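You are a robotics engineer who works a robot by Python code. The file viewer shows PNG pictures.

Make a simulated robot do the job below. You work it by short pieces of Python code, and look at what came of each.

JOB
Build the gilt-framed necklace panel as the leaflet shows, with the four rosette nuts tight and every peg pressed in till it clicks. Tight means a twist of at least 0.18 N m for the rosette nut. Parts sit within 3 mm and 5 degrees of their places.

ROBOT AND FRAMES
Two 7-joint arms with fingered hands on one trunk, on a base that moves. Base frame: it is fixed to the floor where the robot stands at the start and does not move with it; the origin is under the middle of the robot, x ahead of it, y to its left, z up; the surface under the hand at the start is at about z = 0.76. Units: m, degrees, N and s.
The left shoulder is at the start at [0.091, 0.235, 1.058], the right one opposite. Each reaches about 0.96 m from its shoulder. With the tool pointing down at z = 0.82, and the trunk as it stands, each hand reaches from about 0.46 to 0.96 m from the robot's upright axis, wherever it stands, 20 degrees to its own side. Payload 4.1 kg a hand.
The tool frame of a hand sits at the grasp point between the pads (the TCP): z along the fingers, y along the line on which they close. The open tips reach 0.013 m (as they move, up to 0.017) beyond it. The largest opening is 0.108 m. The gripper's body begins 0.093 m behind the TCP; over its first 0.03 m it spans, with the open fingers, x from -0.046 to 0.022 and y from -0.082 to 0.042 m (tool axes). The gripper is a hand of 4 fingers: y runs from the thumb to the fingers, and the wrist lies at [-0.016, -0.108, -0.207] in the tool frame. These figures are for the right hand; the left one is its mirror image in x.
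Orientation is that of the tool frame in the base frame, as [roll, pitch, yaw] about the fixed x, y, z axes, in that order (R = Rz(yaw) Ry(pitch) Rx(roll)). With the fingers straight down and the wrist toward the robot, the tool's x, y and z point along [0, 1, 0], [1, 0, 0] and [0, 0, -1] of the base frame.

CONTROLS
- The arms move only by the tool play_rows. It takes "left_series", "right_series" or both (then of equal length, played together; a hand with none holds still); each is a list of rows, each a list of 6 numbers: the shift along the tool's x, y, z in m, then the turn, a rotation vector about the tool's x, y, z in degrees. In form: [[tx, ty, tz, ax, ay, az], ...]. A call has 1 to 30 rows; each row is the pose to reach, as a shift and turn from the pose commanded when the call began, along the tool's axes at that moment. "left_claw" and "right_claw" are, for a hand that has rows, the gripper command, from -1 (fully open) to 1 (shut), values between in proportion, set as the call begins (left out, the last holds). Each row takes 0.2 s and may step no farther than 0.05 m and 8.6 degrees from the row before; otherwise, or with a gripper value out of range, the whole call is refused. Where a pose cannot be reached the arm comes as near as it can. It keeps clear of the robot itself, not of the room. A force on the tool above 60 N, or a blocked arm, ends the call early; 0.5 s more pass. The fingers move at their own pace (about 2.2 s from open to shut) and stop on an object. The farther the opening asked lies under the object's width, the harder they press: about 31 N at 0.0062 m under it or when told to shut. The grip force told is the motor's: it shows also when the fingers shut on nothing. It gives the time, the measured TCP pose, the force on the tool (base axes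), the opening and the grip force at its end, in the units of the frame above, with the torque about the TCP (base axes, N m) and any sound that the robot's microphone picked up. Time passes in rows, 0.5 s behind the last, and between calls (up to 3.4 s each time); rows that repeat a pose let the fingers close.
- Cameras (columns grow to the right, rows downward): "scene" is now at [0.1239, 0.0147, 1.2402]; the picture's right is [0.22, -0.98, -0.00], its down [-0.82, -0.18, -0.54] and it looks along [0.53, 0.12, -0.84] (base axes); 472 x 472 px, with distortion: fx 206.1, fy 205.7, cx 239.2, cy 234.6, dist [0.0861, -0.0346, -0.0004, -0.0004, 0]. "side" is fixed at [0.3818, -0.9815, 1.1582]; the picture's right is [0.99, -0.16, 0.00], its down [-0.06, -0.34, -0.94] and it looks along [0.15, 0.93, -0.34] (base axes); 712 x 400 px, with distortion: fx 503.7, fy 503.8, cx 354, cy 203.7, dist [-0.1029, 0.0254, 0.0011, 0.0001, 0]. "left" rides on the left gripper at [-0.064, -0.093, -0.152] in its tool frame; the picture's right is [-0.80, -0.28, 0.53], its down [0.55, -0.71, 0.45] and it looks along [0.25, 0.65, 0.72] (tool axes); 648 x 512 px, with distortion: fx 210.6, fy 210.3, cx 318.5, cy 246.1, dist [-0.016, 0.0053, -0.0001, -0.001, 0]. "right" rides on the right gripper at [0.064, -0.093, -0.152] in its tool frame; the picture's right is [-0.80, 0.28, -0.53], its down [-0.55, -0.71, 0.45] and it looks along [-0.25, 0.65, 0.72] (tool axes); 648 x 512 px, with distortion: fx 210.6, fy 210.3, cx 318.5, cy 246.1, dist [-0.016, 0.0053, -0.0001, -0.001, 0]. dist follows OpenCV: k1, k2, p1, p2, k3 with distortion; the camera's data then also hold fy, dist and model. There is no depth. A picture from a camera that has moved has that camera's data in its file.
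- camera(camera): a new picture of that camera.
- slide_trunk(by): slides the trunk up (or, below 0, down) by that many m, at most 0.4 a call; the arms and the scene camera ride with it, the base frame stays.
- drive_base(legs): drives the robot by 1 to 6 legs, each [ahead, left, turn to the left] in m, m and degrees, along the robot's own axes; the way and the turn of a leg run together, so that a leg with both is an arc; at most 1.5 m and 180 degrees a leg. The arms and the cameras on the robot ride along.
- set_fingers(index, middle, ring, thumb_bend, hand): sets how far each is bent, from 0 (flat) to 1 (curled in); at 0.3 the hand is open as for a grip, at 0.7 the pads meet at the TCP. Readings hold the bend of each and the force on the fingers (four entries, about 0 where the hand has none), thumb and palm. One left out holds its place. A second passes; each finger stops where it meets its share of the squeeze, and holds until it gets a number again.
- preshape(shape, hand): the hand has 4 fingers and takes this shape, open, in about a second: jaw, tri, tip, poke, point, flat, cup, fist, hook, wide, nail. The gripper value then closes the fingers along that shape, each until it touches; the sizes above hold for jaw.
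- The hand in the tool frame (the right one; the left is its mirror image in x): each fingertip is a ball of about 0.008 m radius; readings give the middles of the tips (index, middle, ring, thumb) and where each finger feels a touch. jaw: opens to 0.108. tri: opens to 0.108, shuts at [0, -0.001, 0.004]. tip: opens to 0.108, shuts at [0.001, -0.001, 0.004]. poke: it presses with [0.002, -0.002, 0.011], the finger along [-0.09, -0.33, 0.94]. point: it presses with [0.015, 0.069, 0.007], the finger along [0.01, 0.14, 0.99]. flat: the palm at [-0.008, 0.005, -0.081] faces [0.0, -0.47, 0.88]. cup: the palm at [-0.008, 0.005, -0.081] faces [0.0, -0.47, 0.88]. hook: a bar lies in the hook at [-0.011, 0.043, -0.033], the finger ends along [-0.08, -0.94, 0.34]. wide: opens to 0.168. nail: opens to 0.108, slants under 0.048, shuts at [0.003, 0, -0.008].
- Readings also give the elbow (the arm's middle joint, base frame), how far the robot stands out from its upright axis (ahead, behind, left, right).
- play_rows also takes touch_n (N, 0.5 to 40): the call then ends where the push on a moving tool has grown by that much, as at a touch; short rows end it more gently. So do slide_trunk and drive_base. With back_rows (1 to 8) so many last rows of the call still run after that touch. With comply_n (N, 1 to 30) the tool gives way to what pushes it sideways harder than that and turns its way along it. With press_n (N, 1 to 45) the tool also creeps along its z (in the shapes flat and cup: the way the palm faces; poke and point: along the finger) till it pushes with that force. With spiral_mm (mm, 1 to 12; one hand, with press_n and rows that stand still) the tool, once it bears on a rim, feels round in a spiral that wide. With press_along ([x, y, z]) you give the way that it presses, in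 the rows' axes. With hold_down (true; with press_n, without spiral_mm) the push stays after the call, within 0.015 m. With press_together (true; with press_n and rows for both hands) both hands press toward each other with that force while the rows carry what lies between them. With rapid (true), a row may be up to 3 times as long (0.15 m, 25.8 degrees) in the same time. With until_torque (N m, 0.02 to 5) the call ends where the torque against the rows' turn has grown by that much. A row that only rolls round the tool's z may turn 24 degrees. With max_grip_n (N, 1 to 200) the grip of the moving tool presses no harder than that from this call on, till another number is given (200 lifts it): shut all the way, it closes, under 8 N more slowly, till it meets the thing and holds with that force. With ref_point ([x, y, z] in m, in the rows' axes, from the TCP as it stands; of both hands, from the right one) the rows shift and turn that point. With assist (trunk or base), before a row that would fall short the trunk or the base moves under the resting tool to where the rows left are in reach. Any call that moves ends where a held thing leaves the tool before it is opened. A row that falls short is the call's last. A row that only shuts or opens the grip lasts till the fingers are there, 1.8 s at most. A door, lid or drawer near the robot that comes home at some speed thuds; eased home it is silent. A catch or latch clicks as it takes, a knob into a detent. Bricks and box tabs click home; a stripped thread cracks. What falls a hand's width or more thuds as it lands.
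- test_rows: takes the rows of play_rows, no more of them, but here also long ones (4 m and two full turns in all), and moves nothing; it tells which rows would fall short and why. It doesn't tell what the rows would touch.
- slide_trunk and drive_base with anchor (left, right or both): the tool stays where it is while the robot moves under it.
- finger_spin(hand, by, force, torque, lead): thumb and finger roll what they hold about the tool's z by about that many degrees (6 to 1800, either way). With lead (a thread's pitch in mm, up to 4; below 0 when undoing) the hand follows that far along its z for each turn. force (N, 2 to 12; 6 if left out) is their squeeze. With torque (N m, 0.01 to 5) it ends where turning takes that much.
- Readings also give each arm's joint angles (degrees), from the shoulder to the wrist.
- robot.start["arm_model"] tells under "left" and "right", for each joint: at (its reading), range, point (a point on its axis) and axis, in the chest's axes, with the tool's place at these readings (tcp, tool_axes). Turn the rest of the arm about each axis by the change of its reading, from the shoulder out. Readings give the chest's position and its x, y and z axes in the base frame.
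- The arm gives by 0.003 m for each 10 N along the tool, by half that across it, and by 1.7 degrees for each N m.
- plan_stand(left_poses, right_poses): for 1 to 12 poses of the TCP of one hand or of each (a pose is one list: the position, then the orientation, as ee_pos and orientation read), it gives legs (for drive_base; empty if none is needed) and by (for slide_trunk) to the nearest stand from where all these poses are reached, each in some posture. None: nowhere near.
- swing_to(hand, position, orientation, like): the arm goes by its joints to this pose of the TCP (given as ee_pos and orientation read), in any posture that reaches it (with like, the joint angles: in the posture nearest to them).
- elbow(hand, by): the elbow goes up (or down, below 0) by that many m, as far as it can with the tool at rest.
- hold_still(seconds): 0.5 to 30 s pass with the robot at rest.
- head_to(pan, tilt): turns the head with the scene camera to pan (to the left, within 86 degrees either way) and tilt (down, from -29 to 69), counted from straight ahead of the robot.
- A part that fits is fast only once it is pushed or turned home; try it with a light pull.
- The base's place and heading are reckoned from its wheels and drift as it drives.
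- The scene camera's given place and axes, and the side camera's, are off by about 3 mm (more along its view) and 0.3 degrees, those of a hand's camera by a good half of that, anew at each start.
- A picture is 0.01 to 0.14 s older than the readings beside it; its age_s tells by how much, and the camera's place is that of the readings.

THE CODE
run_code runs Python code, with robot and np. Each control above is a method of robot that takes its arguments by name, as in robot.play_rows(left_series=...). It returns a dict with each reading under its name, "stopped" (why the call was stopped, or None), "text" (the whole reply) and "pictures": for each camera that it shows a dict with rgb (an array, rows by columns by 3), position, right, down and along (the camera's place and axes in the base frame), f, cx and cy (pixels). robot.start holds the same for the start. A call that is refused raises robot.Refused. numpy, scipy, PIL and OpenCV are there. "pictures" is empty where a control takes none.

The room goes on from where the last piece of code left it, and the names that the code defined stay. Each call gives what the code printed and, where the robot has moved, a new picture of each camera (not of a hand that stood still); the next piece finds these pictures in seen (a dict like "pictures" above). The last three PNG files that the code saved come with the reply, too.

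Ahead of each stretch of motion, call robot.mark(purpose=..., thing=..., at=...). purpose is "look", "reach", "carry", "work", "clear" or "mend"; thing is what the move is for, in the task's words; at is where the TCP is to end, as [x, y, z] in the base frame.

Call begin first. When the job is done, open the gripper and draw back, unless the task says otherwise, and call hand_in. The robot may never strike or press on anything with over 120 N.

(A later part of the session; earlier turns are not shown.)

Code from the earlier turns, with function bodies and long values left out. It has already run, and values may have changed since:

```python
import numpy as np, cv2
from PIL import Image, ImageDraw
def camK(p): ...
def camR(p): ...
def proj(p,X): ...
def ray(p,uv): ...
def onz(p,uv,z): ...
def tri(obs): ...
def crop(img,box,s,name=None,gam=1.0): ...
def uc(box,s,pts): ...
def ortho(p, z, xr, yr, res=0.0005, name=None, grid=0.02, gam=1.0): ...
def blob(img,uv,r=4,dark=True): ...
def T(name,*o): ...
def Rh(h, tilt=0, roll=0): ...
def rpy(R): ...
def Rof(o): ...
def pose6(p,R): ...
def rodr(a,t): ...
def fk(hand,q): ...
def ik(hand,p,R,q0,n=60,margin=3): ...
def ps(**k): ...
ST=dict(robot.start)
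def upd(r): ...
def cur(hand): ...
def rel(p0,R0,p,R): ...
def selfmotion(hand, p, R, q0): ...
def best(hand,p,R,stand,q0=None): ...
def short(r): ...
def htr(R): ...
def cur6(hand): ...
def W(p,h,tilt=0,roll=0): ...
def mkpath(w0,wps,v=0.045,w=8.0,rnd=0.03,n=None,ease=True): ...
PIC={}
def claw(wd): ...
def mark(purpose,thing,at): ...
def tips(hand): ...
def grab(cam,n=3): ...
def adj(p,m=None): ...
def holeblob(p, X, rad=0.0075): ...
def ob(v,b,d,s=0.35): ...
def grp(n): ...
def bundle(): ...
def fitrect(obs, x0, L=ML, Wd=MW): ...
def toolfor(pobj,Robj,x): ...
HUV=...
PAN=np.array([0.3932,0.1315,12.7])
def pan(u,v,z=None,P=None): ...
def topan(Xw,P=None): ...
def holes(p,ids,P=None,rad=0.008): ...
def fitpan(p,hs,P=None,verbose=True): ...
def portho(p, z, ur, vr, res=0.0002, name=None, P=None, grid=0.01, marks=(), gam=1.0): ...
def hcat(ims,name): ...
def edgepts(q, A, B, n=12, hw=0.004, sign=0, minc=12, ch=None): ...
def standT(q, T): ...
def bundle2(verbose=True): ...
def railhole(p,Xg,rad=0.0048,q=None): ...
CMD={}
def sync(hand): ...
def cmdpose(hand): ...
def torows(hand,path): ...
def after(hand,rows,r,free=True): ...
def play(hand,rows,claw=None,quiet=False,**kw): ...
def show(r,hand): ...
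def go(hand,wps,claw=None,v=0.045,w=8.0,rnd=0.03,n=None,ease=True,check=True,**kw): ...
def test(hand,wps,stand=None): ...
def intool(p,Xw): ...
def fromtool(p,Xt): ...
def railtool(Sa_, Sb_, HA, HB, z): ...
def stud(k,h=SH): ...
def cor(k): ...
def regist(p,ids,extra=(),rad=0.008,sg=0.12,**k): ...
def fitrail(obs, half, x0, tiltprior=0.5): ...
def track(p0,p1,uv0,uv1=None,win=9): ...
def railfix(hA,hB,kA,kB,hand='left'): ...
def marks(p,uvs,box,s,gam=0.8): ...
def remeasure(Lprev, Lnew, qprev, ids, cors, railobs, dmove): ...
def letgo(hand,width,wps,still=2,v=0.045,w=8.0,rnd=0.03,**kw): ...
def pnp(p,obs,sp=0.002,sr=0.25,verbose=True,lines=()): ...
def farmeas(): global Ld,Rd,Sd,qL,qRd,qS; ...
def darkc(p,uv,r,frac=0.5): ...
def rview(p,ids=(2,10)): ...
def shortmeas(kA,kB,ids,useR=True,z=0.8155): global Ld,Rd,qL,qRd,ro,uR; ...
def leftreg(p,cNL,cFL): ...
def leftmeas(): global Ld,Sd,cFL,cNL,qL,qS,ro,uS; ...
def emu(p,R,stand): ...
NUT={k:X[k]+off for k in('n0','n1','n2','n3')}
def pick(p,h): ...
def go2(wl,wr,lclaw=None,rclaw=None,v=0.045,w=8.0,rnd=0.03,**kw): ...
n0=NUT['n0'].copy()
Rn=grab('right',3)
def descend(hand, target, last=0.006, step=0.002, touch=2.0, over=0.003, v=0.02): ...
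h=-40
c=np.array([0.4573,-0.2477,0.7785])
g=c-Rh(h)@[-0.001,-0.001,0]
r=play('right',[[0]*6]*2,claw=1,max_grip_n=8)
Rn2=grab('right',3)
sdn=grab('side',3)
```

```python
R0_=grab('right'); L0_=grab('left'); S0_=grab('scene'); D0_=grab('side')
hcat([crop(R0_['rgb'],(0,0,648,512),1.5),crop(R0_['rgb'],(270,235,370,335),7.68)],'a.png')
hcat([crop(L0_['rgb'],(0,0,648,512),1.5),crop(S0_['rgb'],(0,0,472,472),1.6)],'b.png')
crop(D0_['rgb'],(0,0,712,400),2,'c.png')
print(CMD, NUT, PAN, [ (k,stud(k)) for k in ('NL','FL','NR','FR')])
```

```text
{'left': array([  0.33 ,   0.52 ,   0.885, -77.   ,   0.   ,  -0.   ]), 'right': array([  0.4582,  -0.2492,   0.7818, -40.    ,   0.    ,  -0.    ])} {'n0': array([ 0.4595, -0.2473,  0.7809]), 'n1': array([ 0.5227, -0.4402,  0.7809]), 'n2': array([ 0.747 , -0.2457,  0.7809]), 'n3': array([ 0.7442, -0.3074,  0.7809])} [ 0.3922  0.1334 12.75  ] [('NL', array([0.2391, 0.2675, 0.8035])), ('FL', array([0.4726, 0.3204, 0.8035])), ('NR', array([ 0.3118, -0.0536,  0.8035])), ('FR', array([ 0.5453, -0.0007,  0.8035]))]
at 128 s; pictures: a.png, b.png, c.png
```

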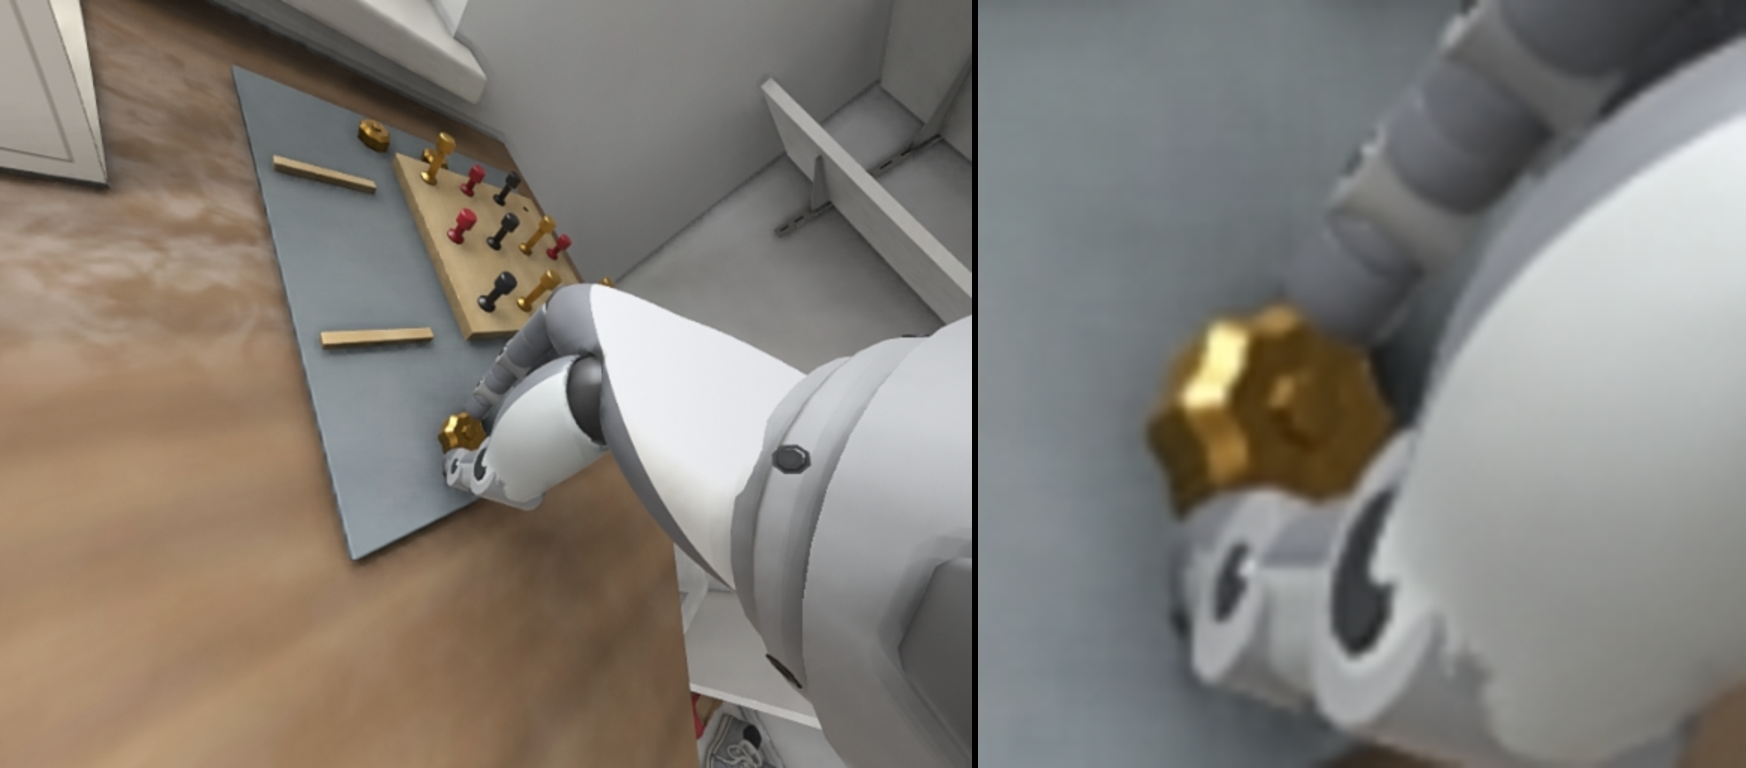

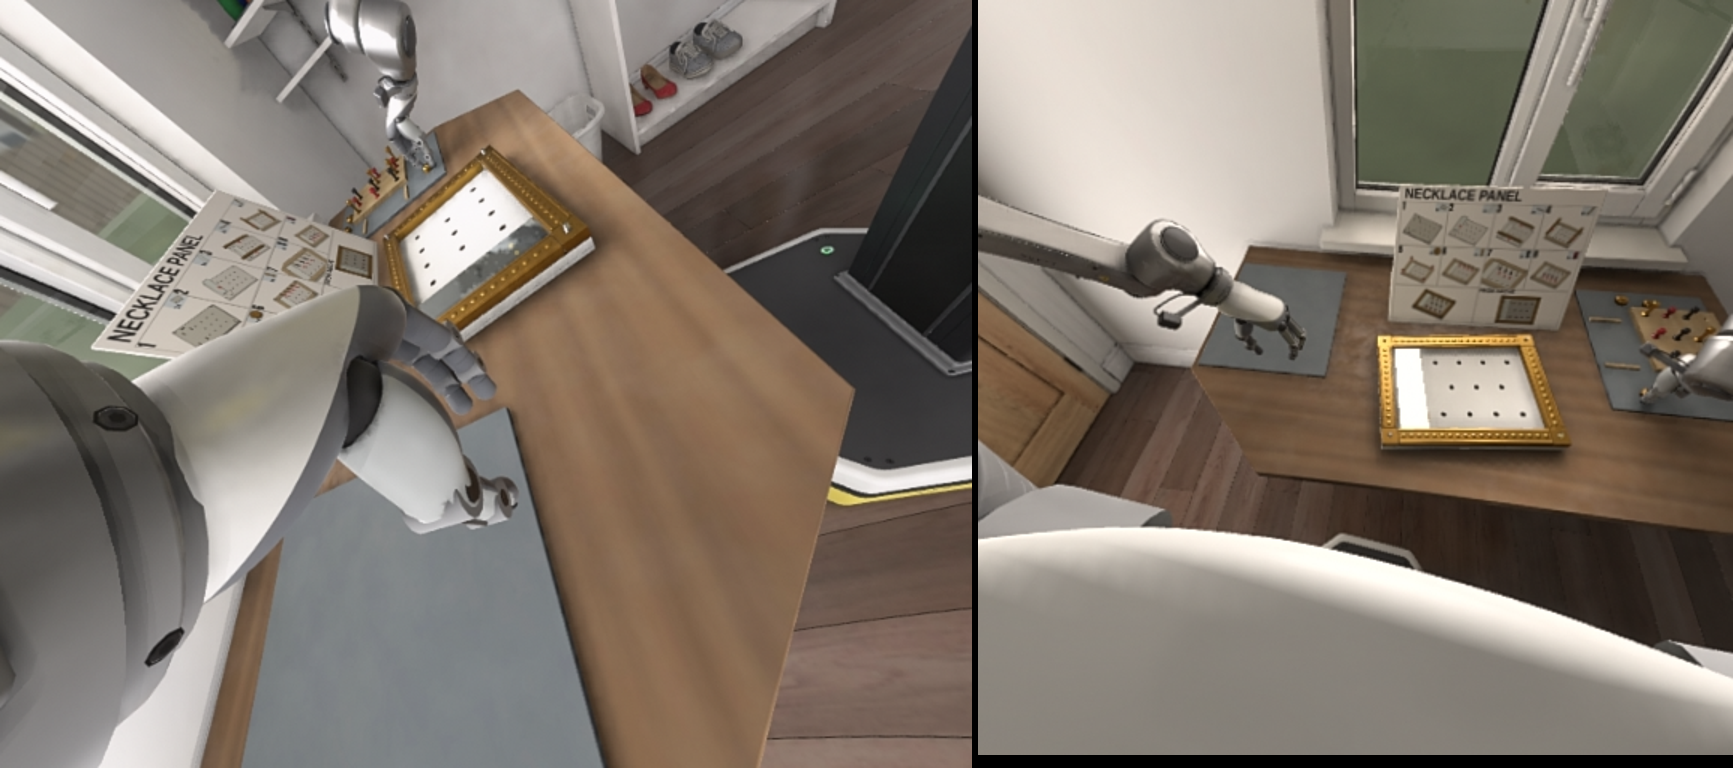

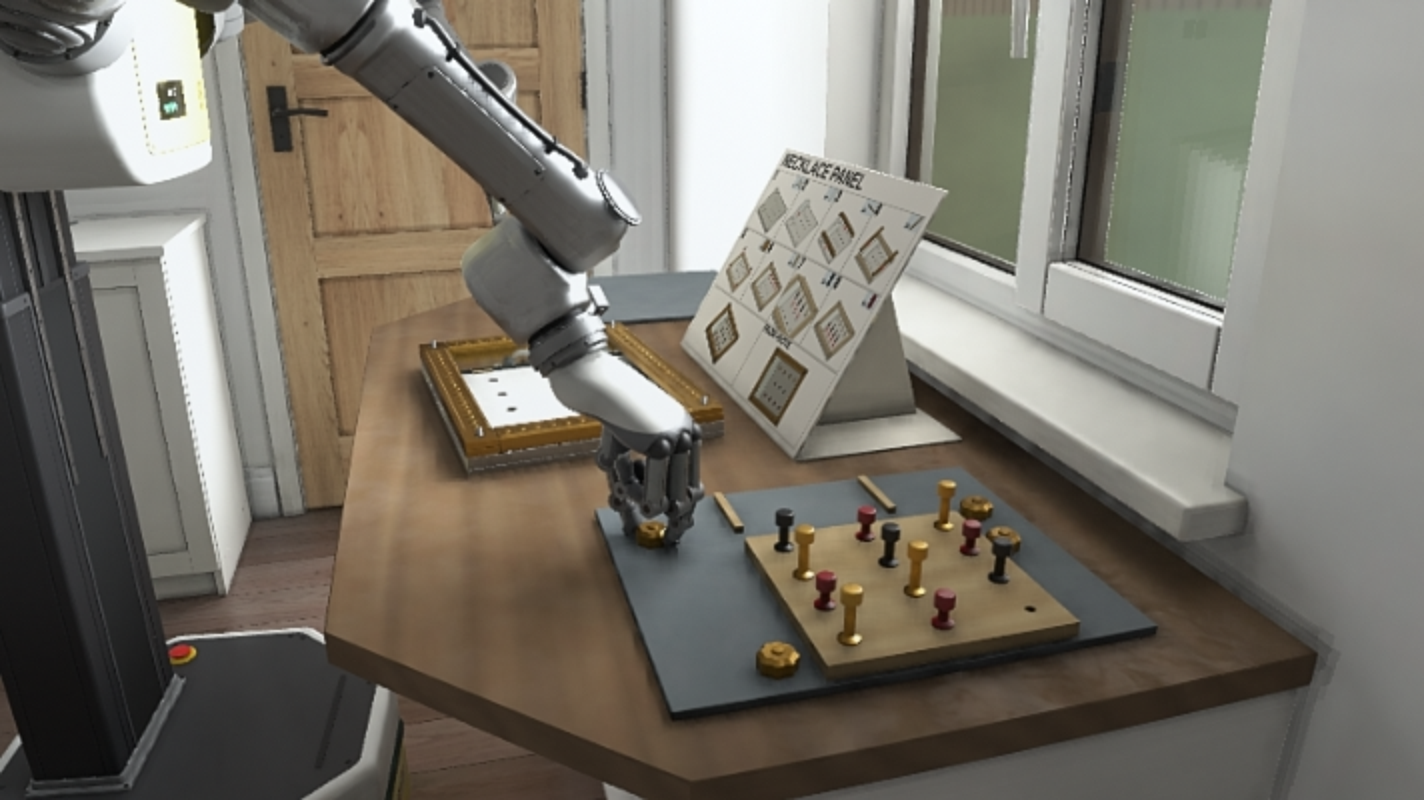

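```python
sNL=stud('NL')
mark('carry','rosette nut',[sNL[0],sNL[1],0.817])
c=CMD['right'].copy()
r=play('right',torows('right',[c+[0,0,z,0,0,0] for z in (0.004,0.011,0.019,0.028)]))
print(ST['right_fingertips'],ST['right_finger forces'])
R1_=grab('right'); D1_=grab('side')
hcat([crop(R0_['rgb'],(270,235,370,335),7),crop(R1_['rgb'],(270,235,370,335),7)],'a.png')
crop(D1_['rgb'],(280,200,380,290),8,'c.png')
```

```text
t=128.8 right pose [  0.4574  -0.2494   0.808  -40.1      0.1     -0.    ] err mm [-0.8 -0.2 -1.8] F [0.2, -0.1, -0.3] T [-0.01, 0.01, 0.02] w 0.023 grip 7.6 stopped: None
    {'right_touch': [[0.0006, 0.0143, 0.0036], None, None, [-0.0006, -0.0115, 0.0026]]}
[[0.0007, 0.0199, 0.0046], [-0.0085, -0.0024, -0.0639], [-0.0274, -0.0052, -0.071], [-0.0011, -0.0182, 0.0035]] [6.9, 0.0, 0.0, 0.0, 7.0, 0.0]
at 129 s; pictures: scene, right, side, a.png, c.png
```

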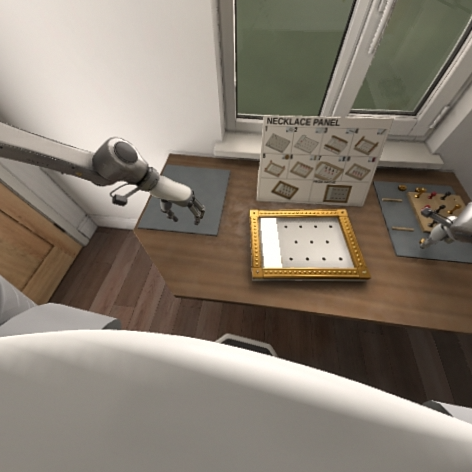

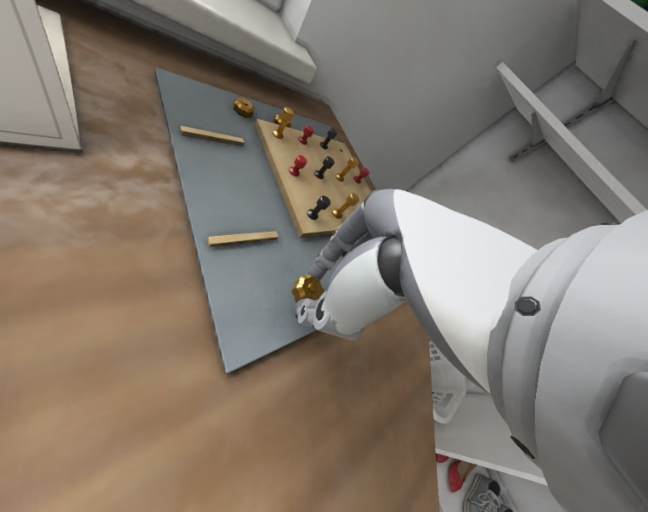

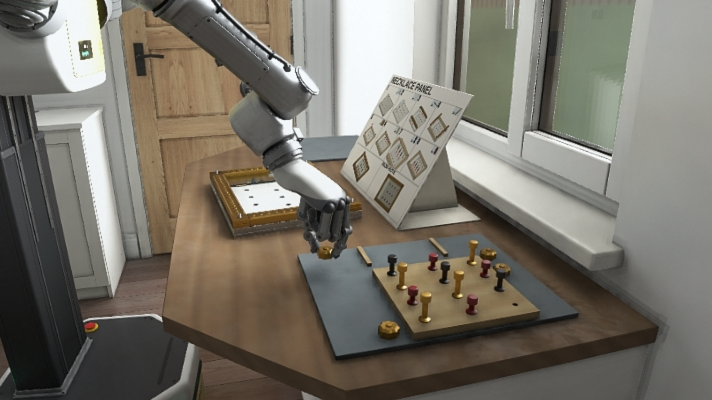

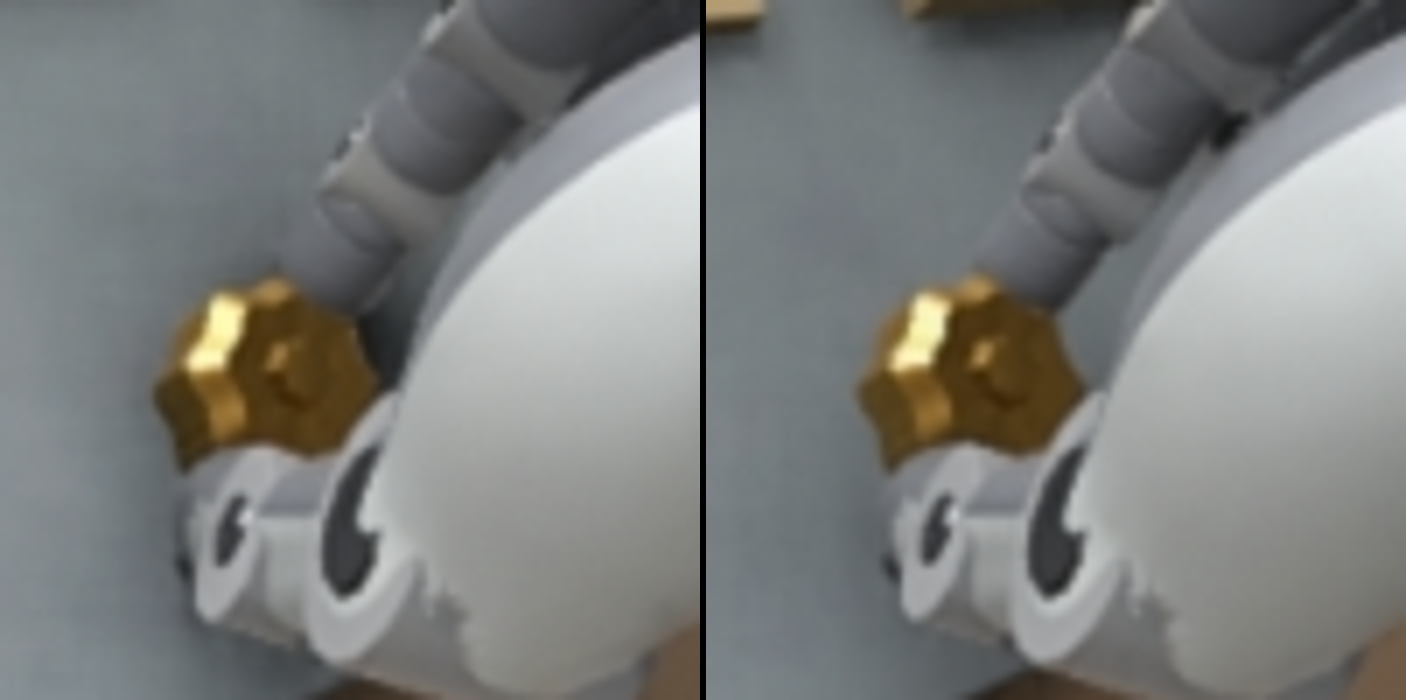

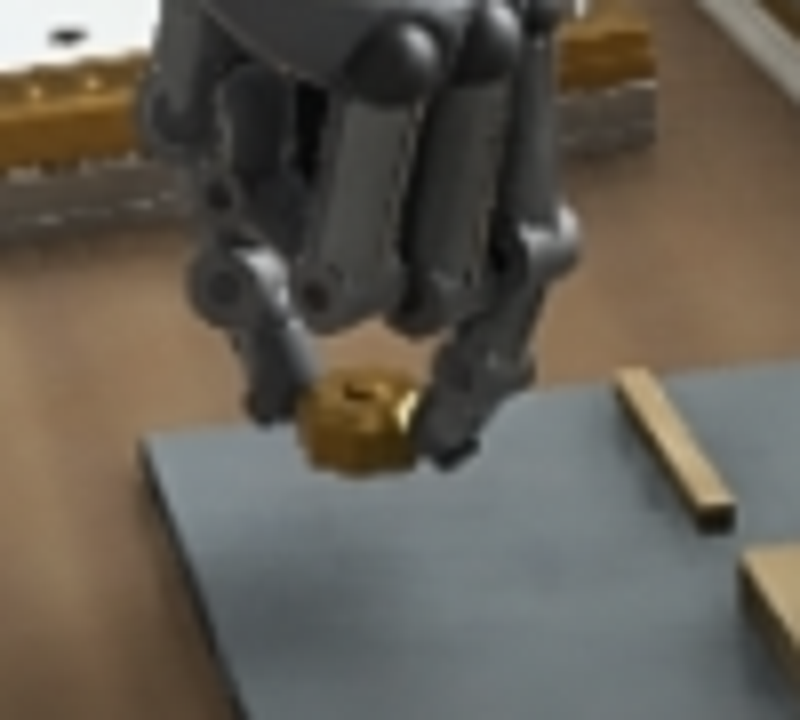

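```python
q=adj(R1_); uvb=uc((270,235),7,(302,368))
for zt in (0.0,0.001,0.002,0.003):
    print(zt,np.round(intool(R1_,onz(q,uvb,R1_['tcp'][2]-zt))*1e3,2))
NC=np.array([0.0,0.001,0.0])
hN=35
tgt=sNL-Rh(hN)@NC; tgt[2]=0.826
print(tgt)
c=CMD['right']
r=go('right',[W([c[0]-0.01,c[1]+0.02,0.85],-36),W([tgt[0]+0.012,tgt[1]-0.03,0.85],30),W(tgt,hN)],v=0.045)
print(ST['right_fingertips'],ST['right_finger forces'],ST['right_joint angles'])
R2_=grab('right'); D2_=grab('side'); L2_=grab('left'); S2_=grab('scene')
crop(R2_['rgb'],(250,215,390,355),7,'a.png')
uv=proj(adj(L2_),sNL); print(uv); b=(int(uv[0])-40,int(uv[1])-45,int(uv[0])+40,int(uv[1])+35)
uv2=proj(adj(D2_),sNL); b2=(int(uv2[0])-40,int(uv2[1])-45,int(uv2[0])+40,int(uv2[1])+35); print(b,b2)
hcat([marks(L2_,[uv],b,9),marks(D2_,[uv2],b2,9)],'b.png')
```

```text
0.0 [ 1.95  1.68 -0.  ]
0.001 [1.54 2.3  1.  ]
0.002 [1.14 2.91 1.99]
0.003 [0.74 3.53 2.99]
[0.2383 0.267  0.826 ]
t=133.1 right pose [ 0.239   0.2688  0.8247 35.1    -0.      0.3   ] err mm [ 0.7  1.8 -1.3] F [0.0, -0.1, -0.5] T [0.0, 0.0, -0.01] w 0.022 grip 8.3 stopped: None
    {'right_touch': [[0.0001, 0.0133, 0.0043], None, None, [0.0002, -0.0119, 0.0031]]}
[[0.0002, 0.0188, 0.0044], [-0.0085, -0.0024, -0.0639], [-0.0274, -0.0052, -0.071], [-0.0011, -0.0182, 0.0035]] [6.8, 0.1, 0.1, 0.1, 6.8, 0.0] [83.8, 29.7, -102.7, 129.8, -152.3, 70.0, -79.8]
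[377.1582 147.2857]
(337, 102, 417, 182) (177, 125, 257, 205)
at 133 s; pictures: scene, right, side, a.png, b.png
```

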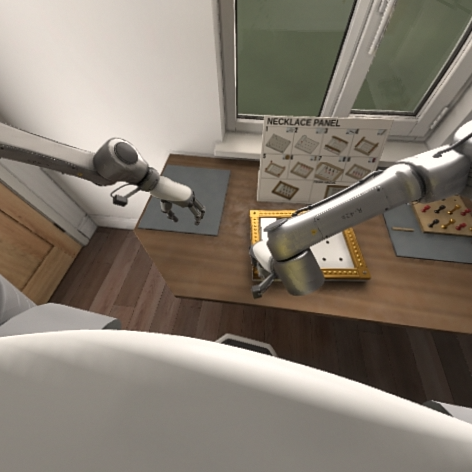

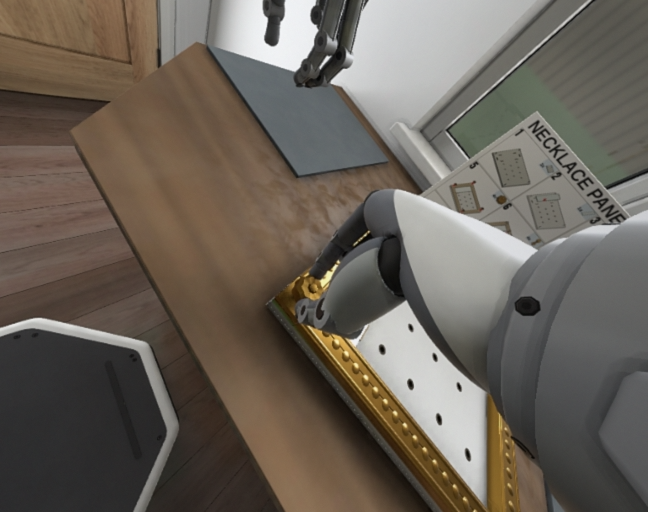

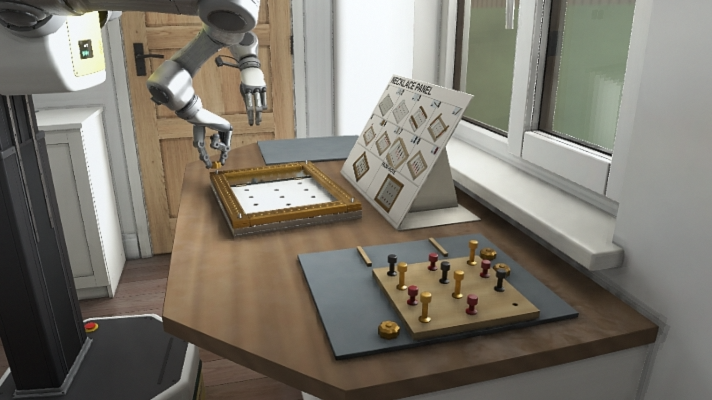

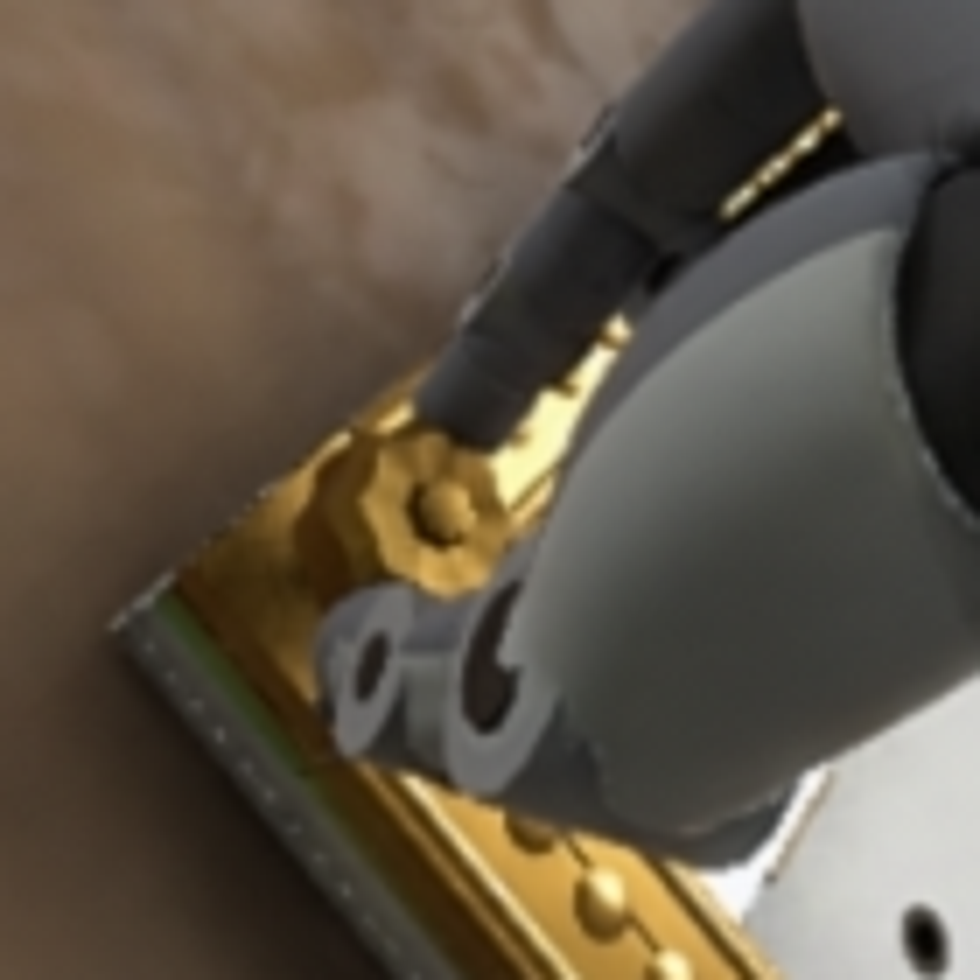

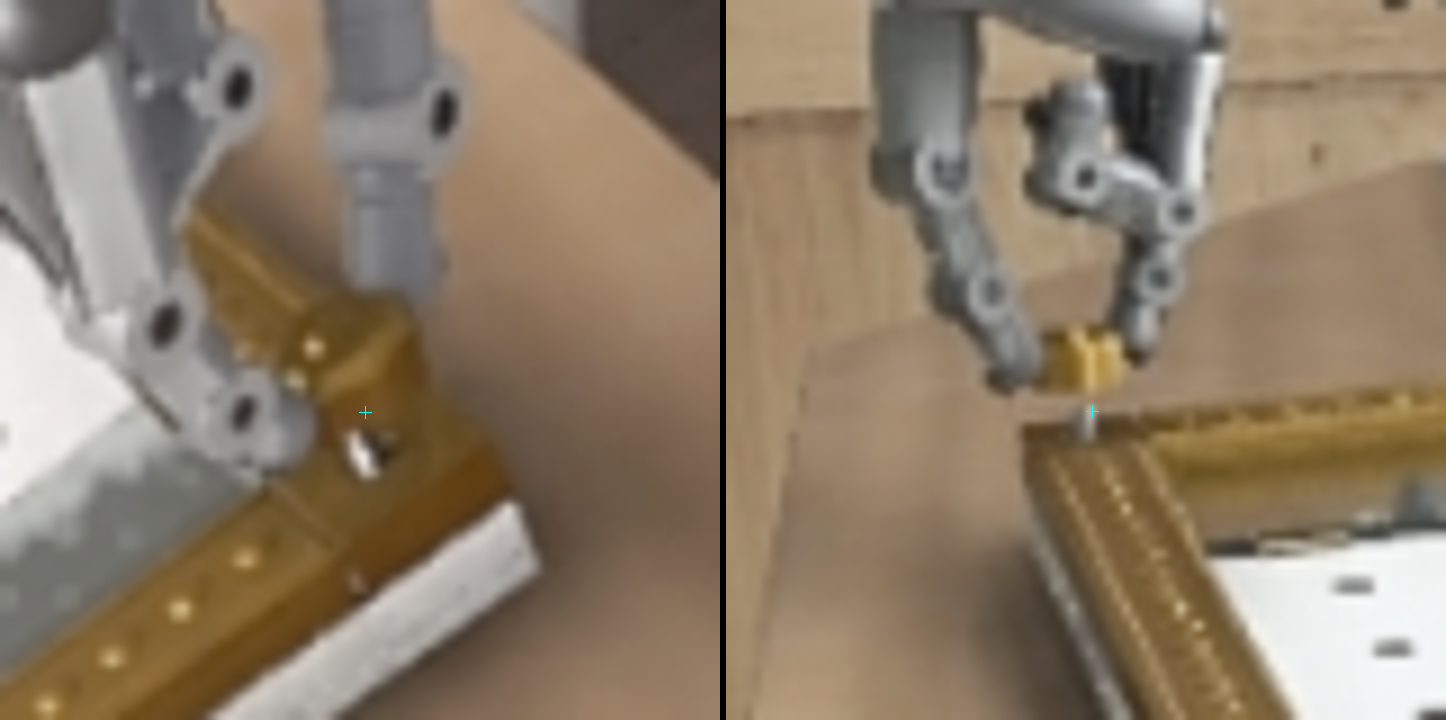

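```python
for v in (R2_,L2_,D2_):
    q=adj(v); print(v['cam'],{i:np.round(proj(q,pan(*HUV[i])),0).tolist() for i in range(11)})
hcat([marks(R2_,[proj(adj(R2_),pan(*HUV[i])) for i in range(11)],(330,290,520,480),4),marks(L2_,[proj(adj(L2_),pan(*HUV[i])) for i in range(11)]+[proj(adj(L2_),stud(k)) for k in('NL','NR','FL','FR')],(240,70,420,250),4.2)],'a.png')
print(cur6('left'),L2_['position'],L0_['position'])
```

```text
right {0: [410.0, 287.0], 1: [431.0, 313.0], 2: [452.0, 338.0], 3: [473.0, 364.0], 4: [410.0, 329.0], 5: [434.0, 358.0], 6: [458.0, 388.0], 7: [381.0, 351.0], 8: [409.0, 385.0], 9: [437.0, 420.0], 10: [466.0, 456.0]}
left {0: [289.0, 187.0], 1: [285.0, 176.0], 2: [281.0, 166.0], 3: [278.0, 157.0], 4: [308.0, 164.0], 5: [303.0, 154.0], 6: [298.0, 145.0], 7: [335.0, 150.0], 8: [327.0, 141.0], 9: [321.0, 132.0], 10: [315.0, 125.0]}
side {0: [301.0, 184.0], 1: [308.0, 190.0], 2: [315.0, 197.0], 3: [322.0, 205.0], 4: [278.0, 190.0], 5: [283.0, 197.0], 6: [290.0, 205.0], 7: [248.0, 190.0], 8: [252.0, 197.0], 9: [257.0, 205.0], 10: [263.0, 213.0]}
[  0.3296   0.5194   0.8834 -76.9      0.1     -0.    ] [0.2458 0.596  1.0357] [0.2462 0.5937 1.0363]
at 133 s; pictures: a.png
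```

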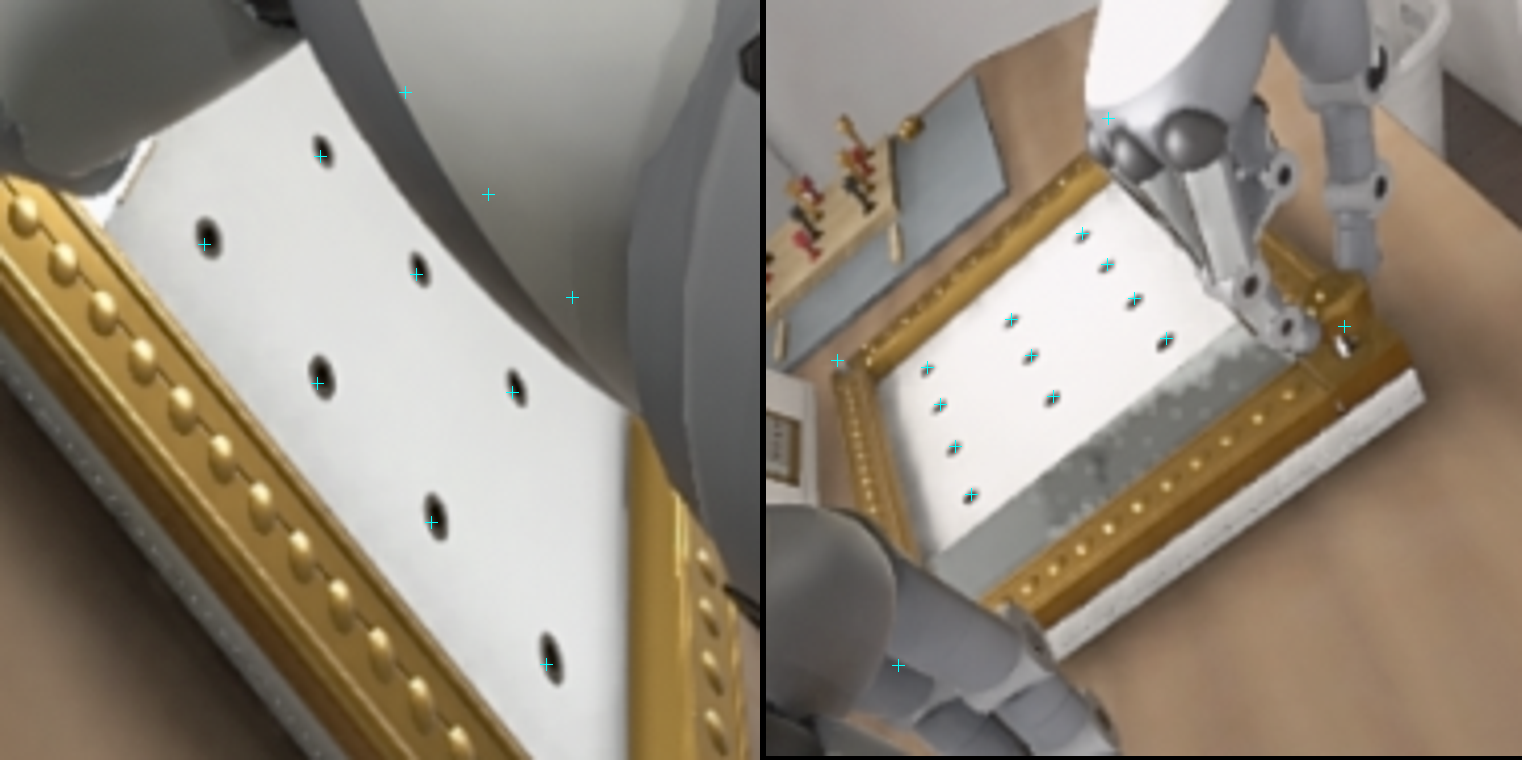

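```python
qL0=regist(L0_,range(11)); qL2=regist(L2_,range(11)); qR2=regist(R2_,range(4,11)); qD2=regist(D2_,[0,1,2,4,5,6,7,8,9])
ims=[]
for v,q in ((L0_,qL0),(L2_,qL2)):
    ims.append(marks(v,[proj(q,stud('NL')),proj(q,stud('NL',0.016)),proj(q,cor('NL'))],(352,122,402,172),14))
hcat(ims,'a.png')
hcat([marks(R2_,[proj(qR2,stud('NL')),proj(qR2,stud('NL',0.016)),proj(qR2,cor('NL'))],(260,255,340,335),9),marks(D2_,[proj(qD2,stud('NL')),proj(qD2,stud('NL',0.016)),proj(qD2,cor('NL'))],(197,145,237,185),18)],'b.png')
```

```text
left pnp shift mm [-0.81  0.08 -0.98] rot [-0.09  0.17  0.07] res px [ 0.    0.04  0.07  0.01 -0.01 -0.02  0.04 -0.12  0.01 -0.02 -0.06  0.11 -0.06  0.03  0.08 -0.05 -0.07 -0.01  0.02  0.05 -0.02 -0.02] lines/sig []
  holes [0, 1, 2, 3, 4, 5, 6, 7, 8, 9, 10]
left pnp shift mm [-0.57 -0.85 -0.68] rot [-0.18  0.14  0.04] res px [-0.01  0.01  0.09 -0.02  0.01  0.04  0.01 -0.12  0.03 -0.01 -0.01  0.07 -0.06  0.01  0.05 -0.06 -0.14  0.02  0.01  0.07 -0.   -0.05] lines/sig []
  holes [0, 1, 2, 3, 4, 5, 6, 7, 8, 9, 10]
right pnp shift mm [-1.28 -1.11 -1.78] rot [ 0.08 -0.05 -0.03] res px [ 0.06  0.07  0.01 -0.04  0.01 -0.03 -0.05 -0.02 -0.01  0.    0.01  0.04 -0.03 -0.02] lines/sig []
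  holes [4, 5, 6, 7, 8, 9, 10]
side pnp shift mm [ 2.37 -1.89  0.87] rot [-0.09  0.01 -0.07] res px [-0.01  0.14  0.13 -0.01  0.1  -0.01 -0.2  -0.04  0.03  0.01 -0.01 -0.01 -0.14 -0.01 -0.07  0.    0.12 -0.02] lines/sig []
  holes [0, 1, 2, 4, 5, 6, 7, 8, 9]
at 133 s; pictures: a.png, b.png
```

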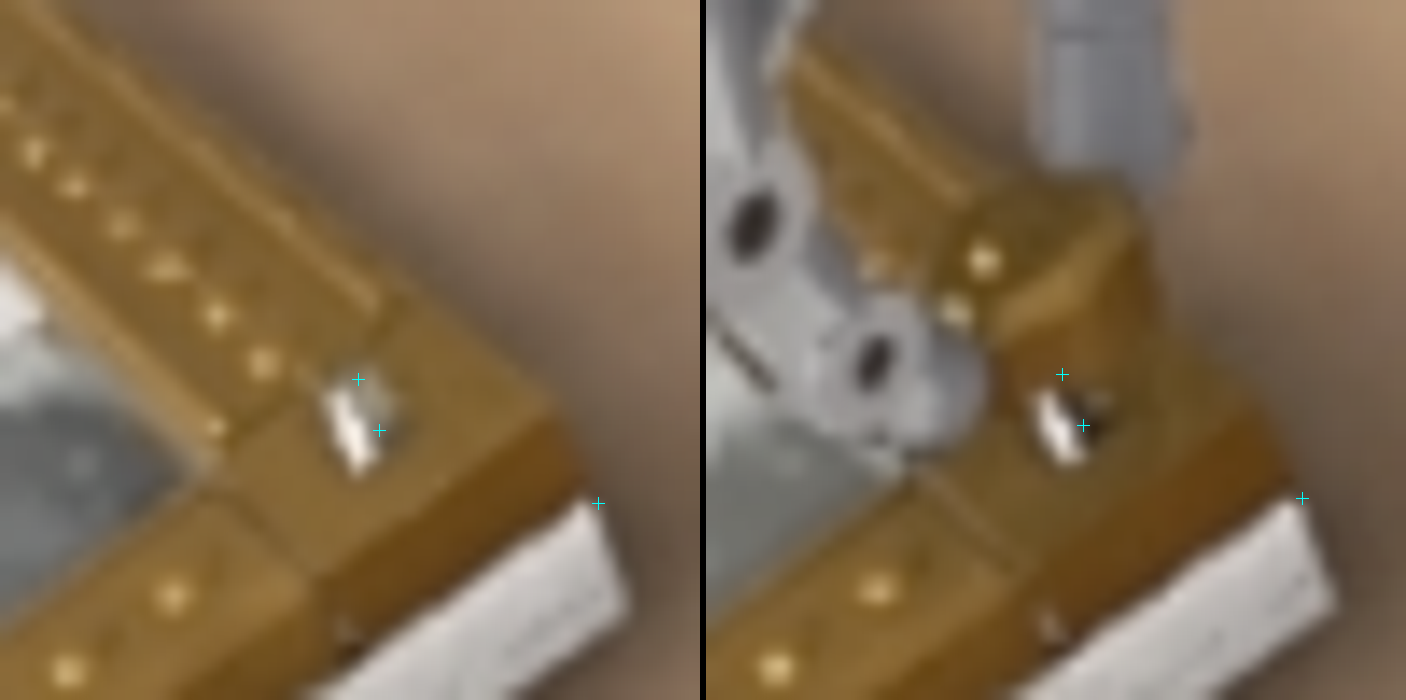

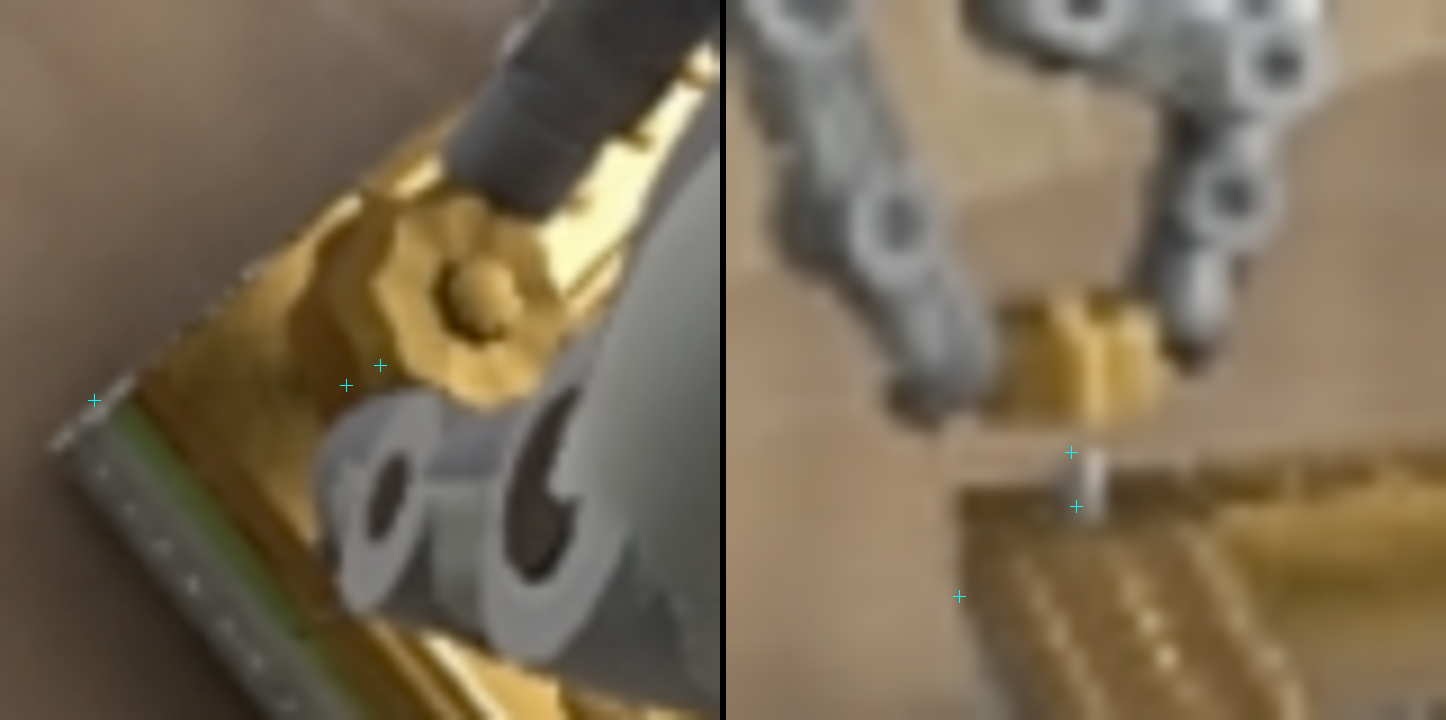

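```python
def rings(v,q,circ,box,s,gam=0.8,dots=()):
    im=crop(v['rgb'],box,s,gam=gam); d=ImageDraw.Draw(im); t=np.linspace(0,2*np.pi,49)
    for C,rad,col in circ:
        Pw=np.asarray(C)+rad*np.stack([np.cos(t),np.sin(t),0*t],1)
        uv=(proj(q,Pw)+0.5-box[:2])*s
        d.line([tuple(x) for x in uv],fill=col)
    for X in dots:
        c=(proj(q,X)+0.5-box[:2])*s; d.line([c[0]-5,c[1],c[0]+5,c[1]],fill=(0,255,255)); d.line([c[0],c[1]-5,c[0],c[1]+5],fill=(0,255,255))
    return im
uvb=uc((260,255),9,(484,298))
for z in (0.821,0.822,0.823,0.824,0.825):
    Xb=onz(qR2,uvb,z); print(z,np.round((Xb-sNL)*1e3,2))
def nutc(Xb): return [(Xb+[0,0,-0.002],0.011,(0,255,255)),(Xb+[0,0,-0.0045],0.014,(0,255,0)),(Xb+[0,0,-0.013],0.014,(255,0,255))]
Xb=onz(qR2,uvb,0.823)
st=[(stud('NL'),0.003,(255,0,0)),(stud('NL',0.016),0.003,(255,0,0))]
hcat([rings(R2_,qR2,nutc(Xb)+st,(280,265,330,315),10,dots=[Xb]),rings(L2_,qL2,nutc(Xb)+st,(360,125,395,160),14,dots=[Xb]),rings(D2_,qD2,nutc(Xb)+st,(204,153,230,179),19,dots=[Xb])],'a.png')
```

```text
0.821 [ 3.2   0.51 17.5 ]
0.822 [ 2.47  0.49 18.5 ]
0.823 [ 1.74  0.47 19.5 ]
0.824 [ 1.01  0.45 20.5 ]
0.825 [ 0.28  0.43 21.5 ]
at 133 s; pictures: a.png
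```

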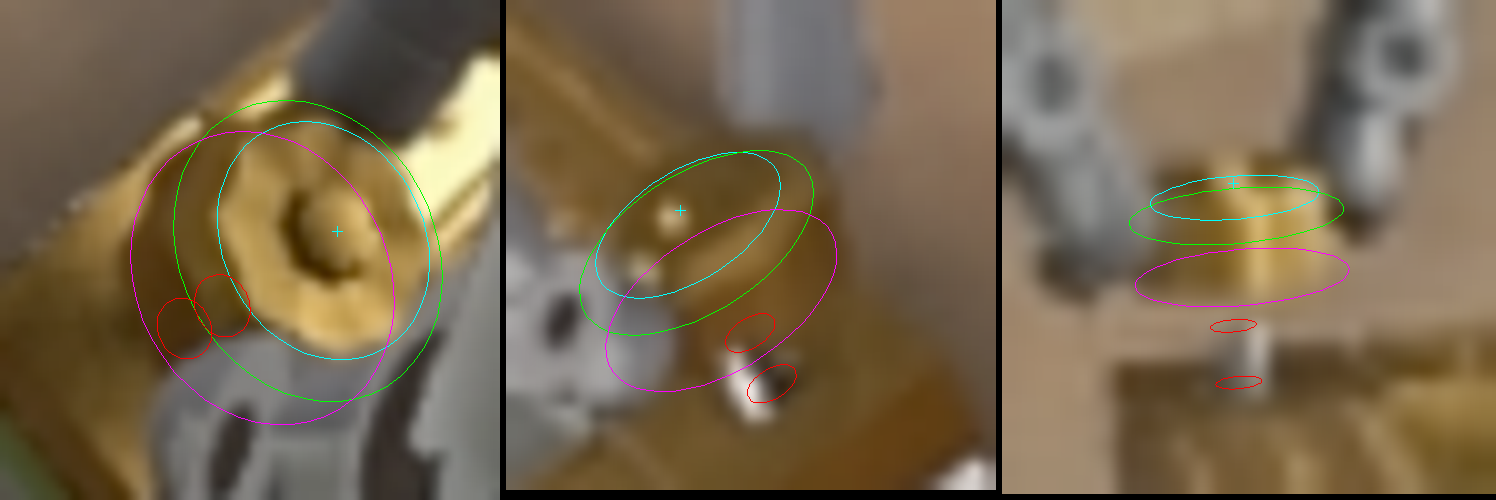

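```python
c=CMD['right'].copy(); z0=cur6('right')[2]
rows=torows('right',[c+[0.0003,-0.0003,-z,0,0,0] for z in np.arange(0.003,0.0171,0.0015)])
r=play('right',rows,touch_n=2.0)
print('sank',z0-cur6('right')[2],ST['right_fingertips'],ST['right_finger forces'])
R3_=grab('right'); D3_=grab('side'); L3_=grab('left')
hcat([crop(R3_['rgb'],(280,265,330,315),10,gam=0.8),crop(L3_['rgb'],(360,125,395,160),14,gam=0.8),crop(D3_['rgb'],(204,153,230,179),19,gam=0.8)],'a.png')
```

```text
t=135.0 right pose [ 0.2388  0.2664  0.8164 35.1    -0.      0.2   ] err mm [0. 0. 0.] F [-0.2, -0.1, 0.3] T [0.02, 0.0, 0.02] w 0.0229 grip 7.9 stopped: stopped in row 7 (right hand): the force on the tool changed by as much as was asked; the commanded pose now lies on the row's line, as far along as the tool got
    {'right_touch': [[-0.0002, 0.0152, 0.0036], None, None, [0.0, -0.0117, 0.0022]]}
sank 0.008299999999999974 [[0.0002, 0.0188, 0.0044], [-0.0085, -0.0024, -0.0639], [-0.0274, -0.0052, -0.071], [-0.0011, -0.0182, 0.0035]] [6.7, 0.0, 0.0, 0.0, 6.3, 0.0]
at 135 s; pictures: scene, right, side, a.png
```

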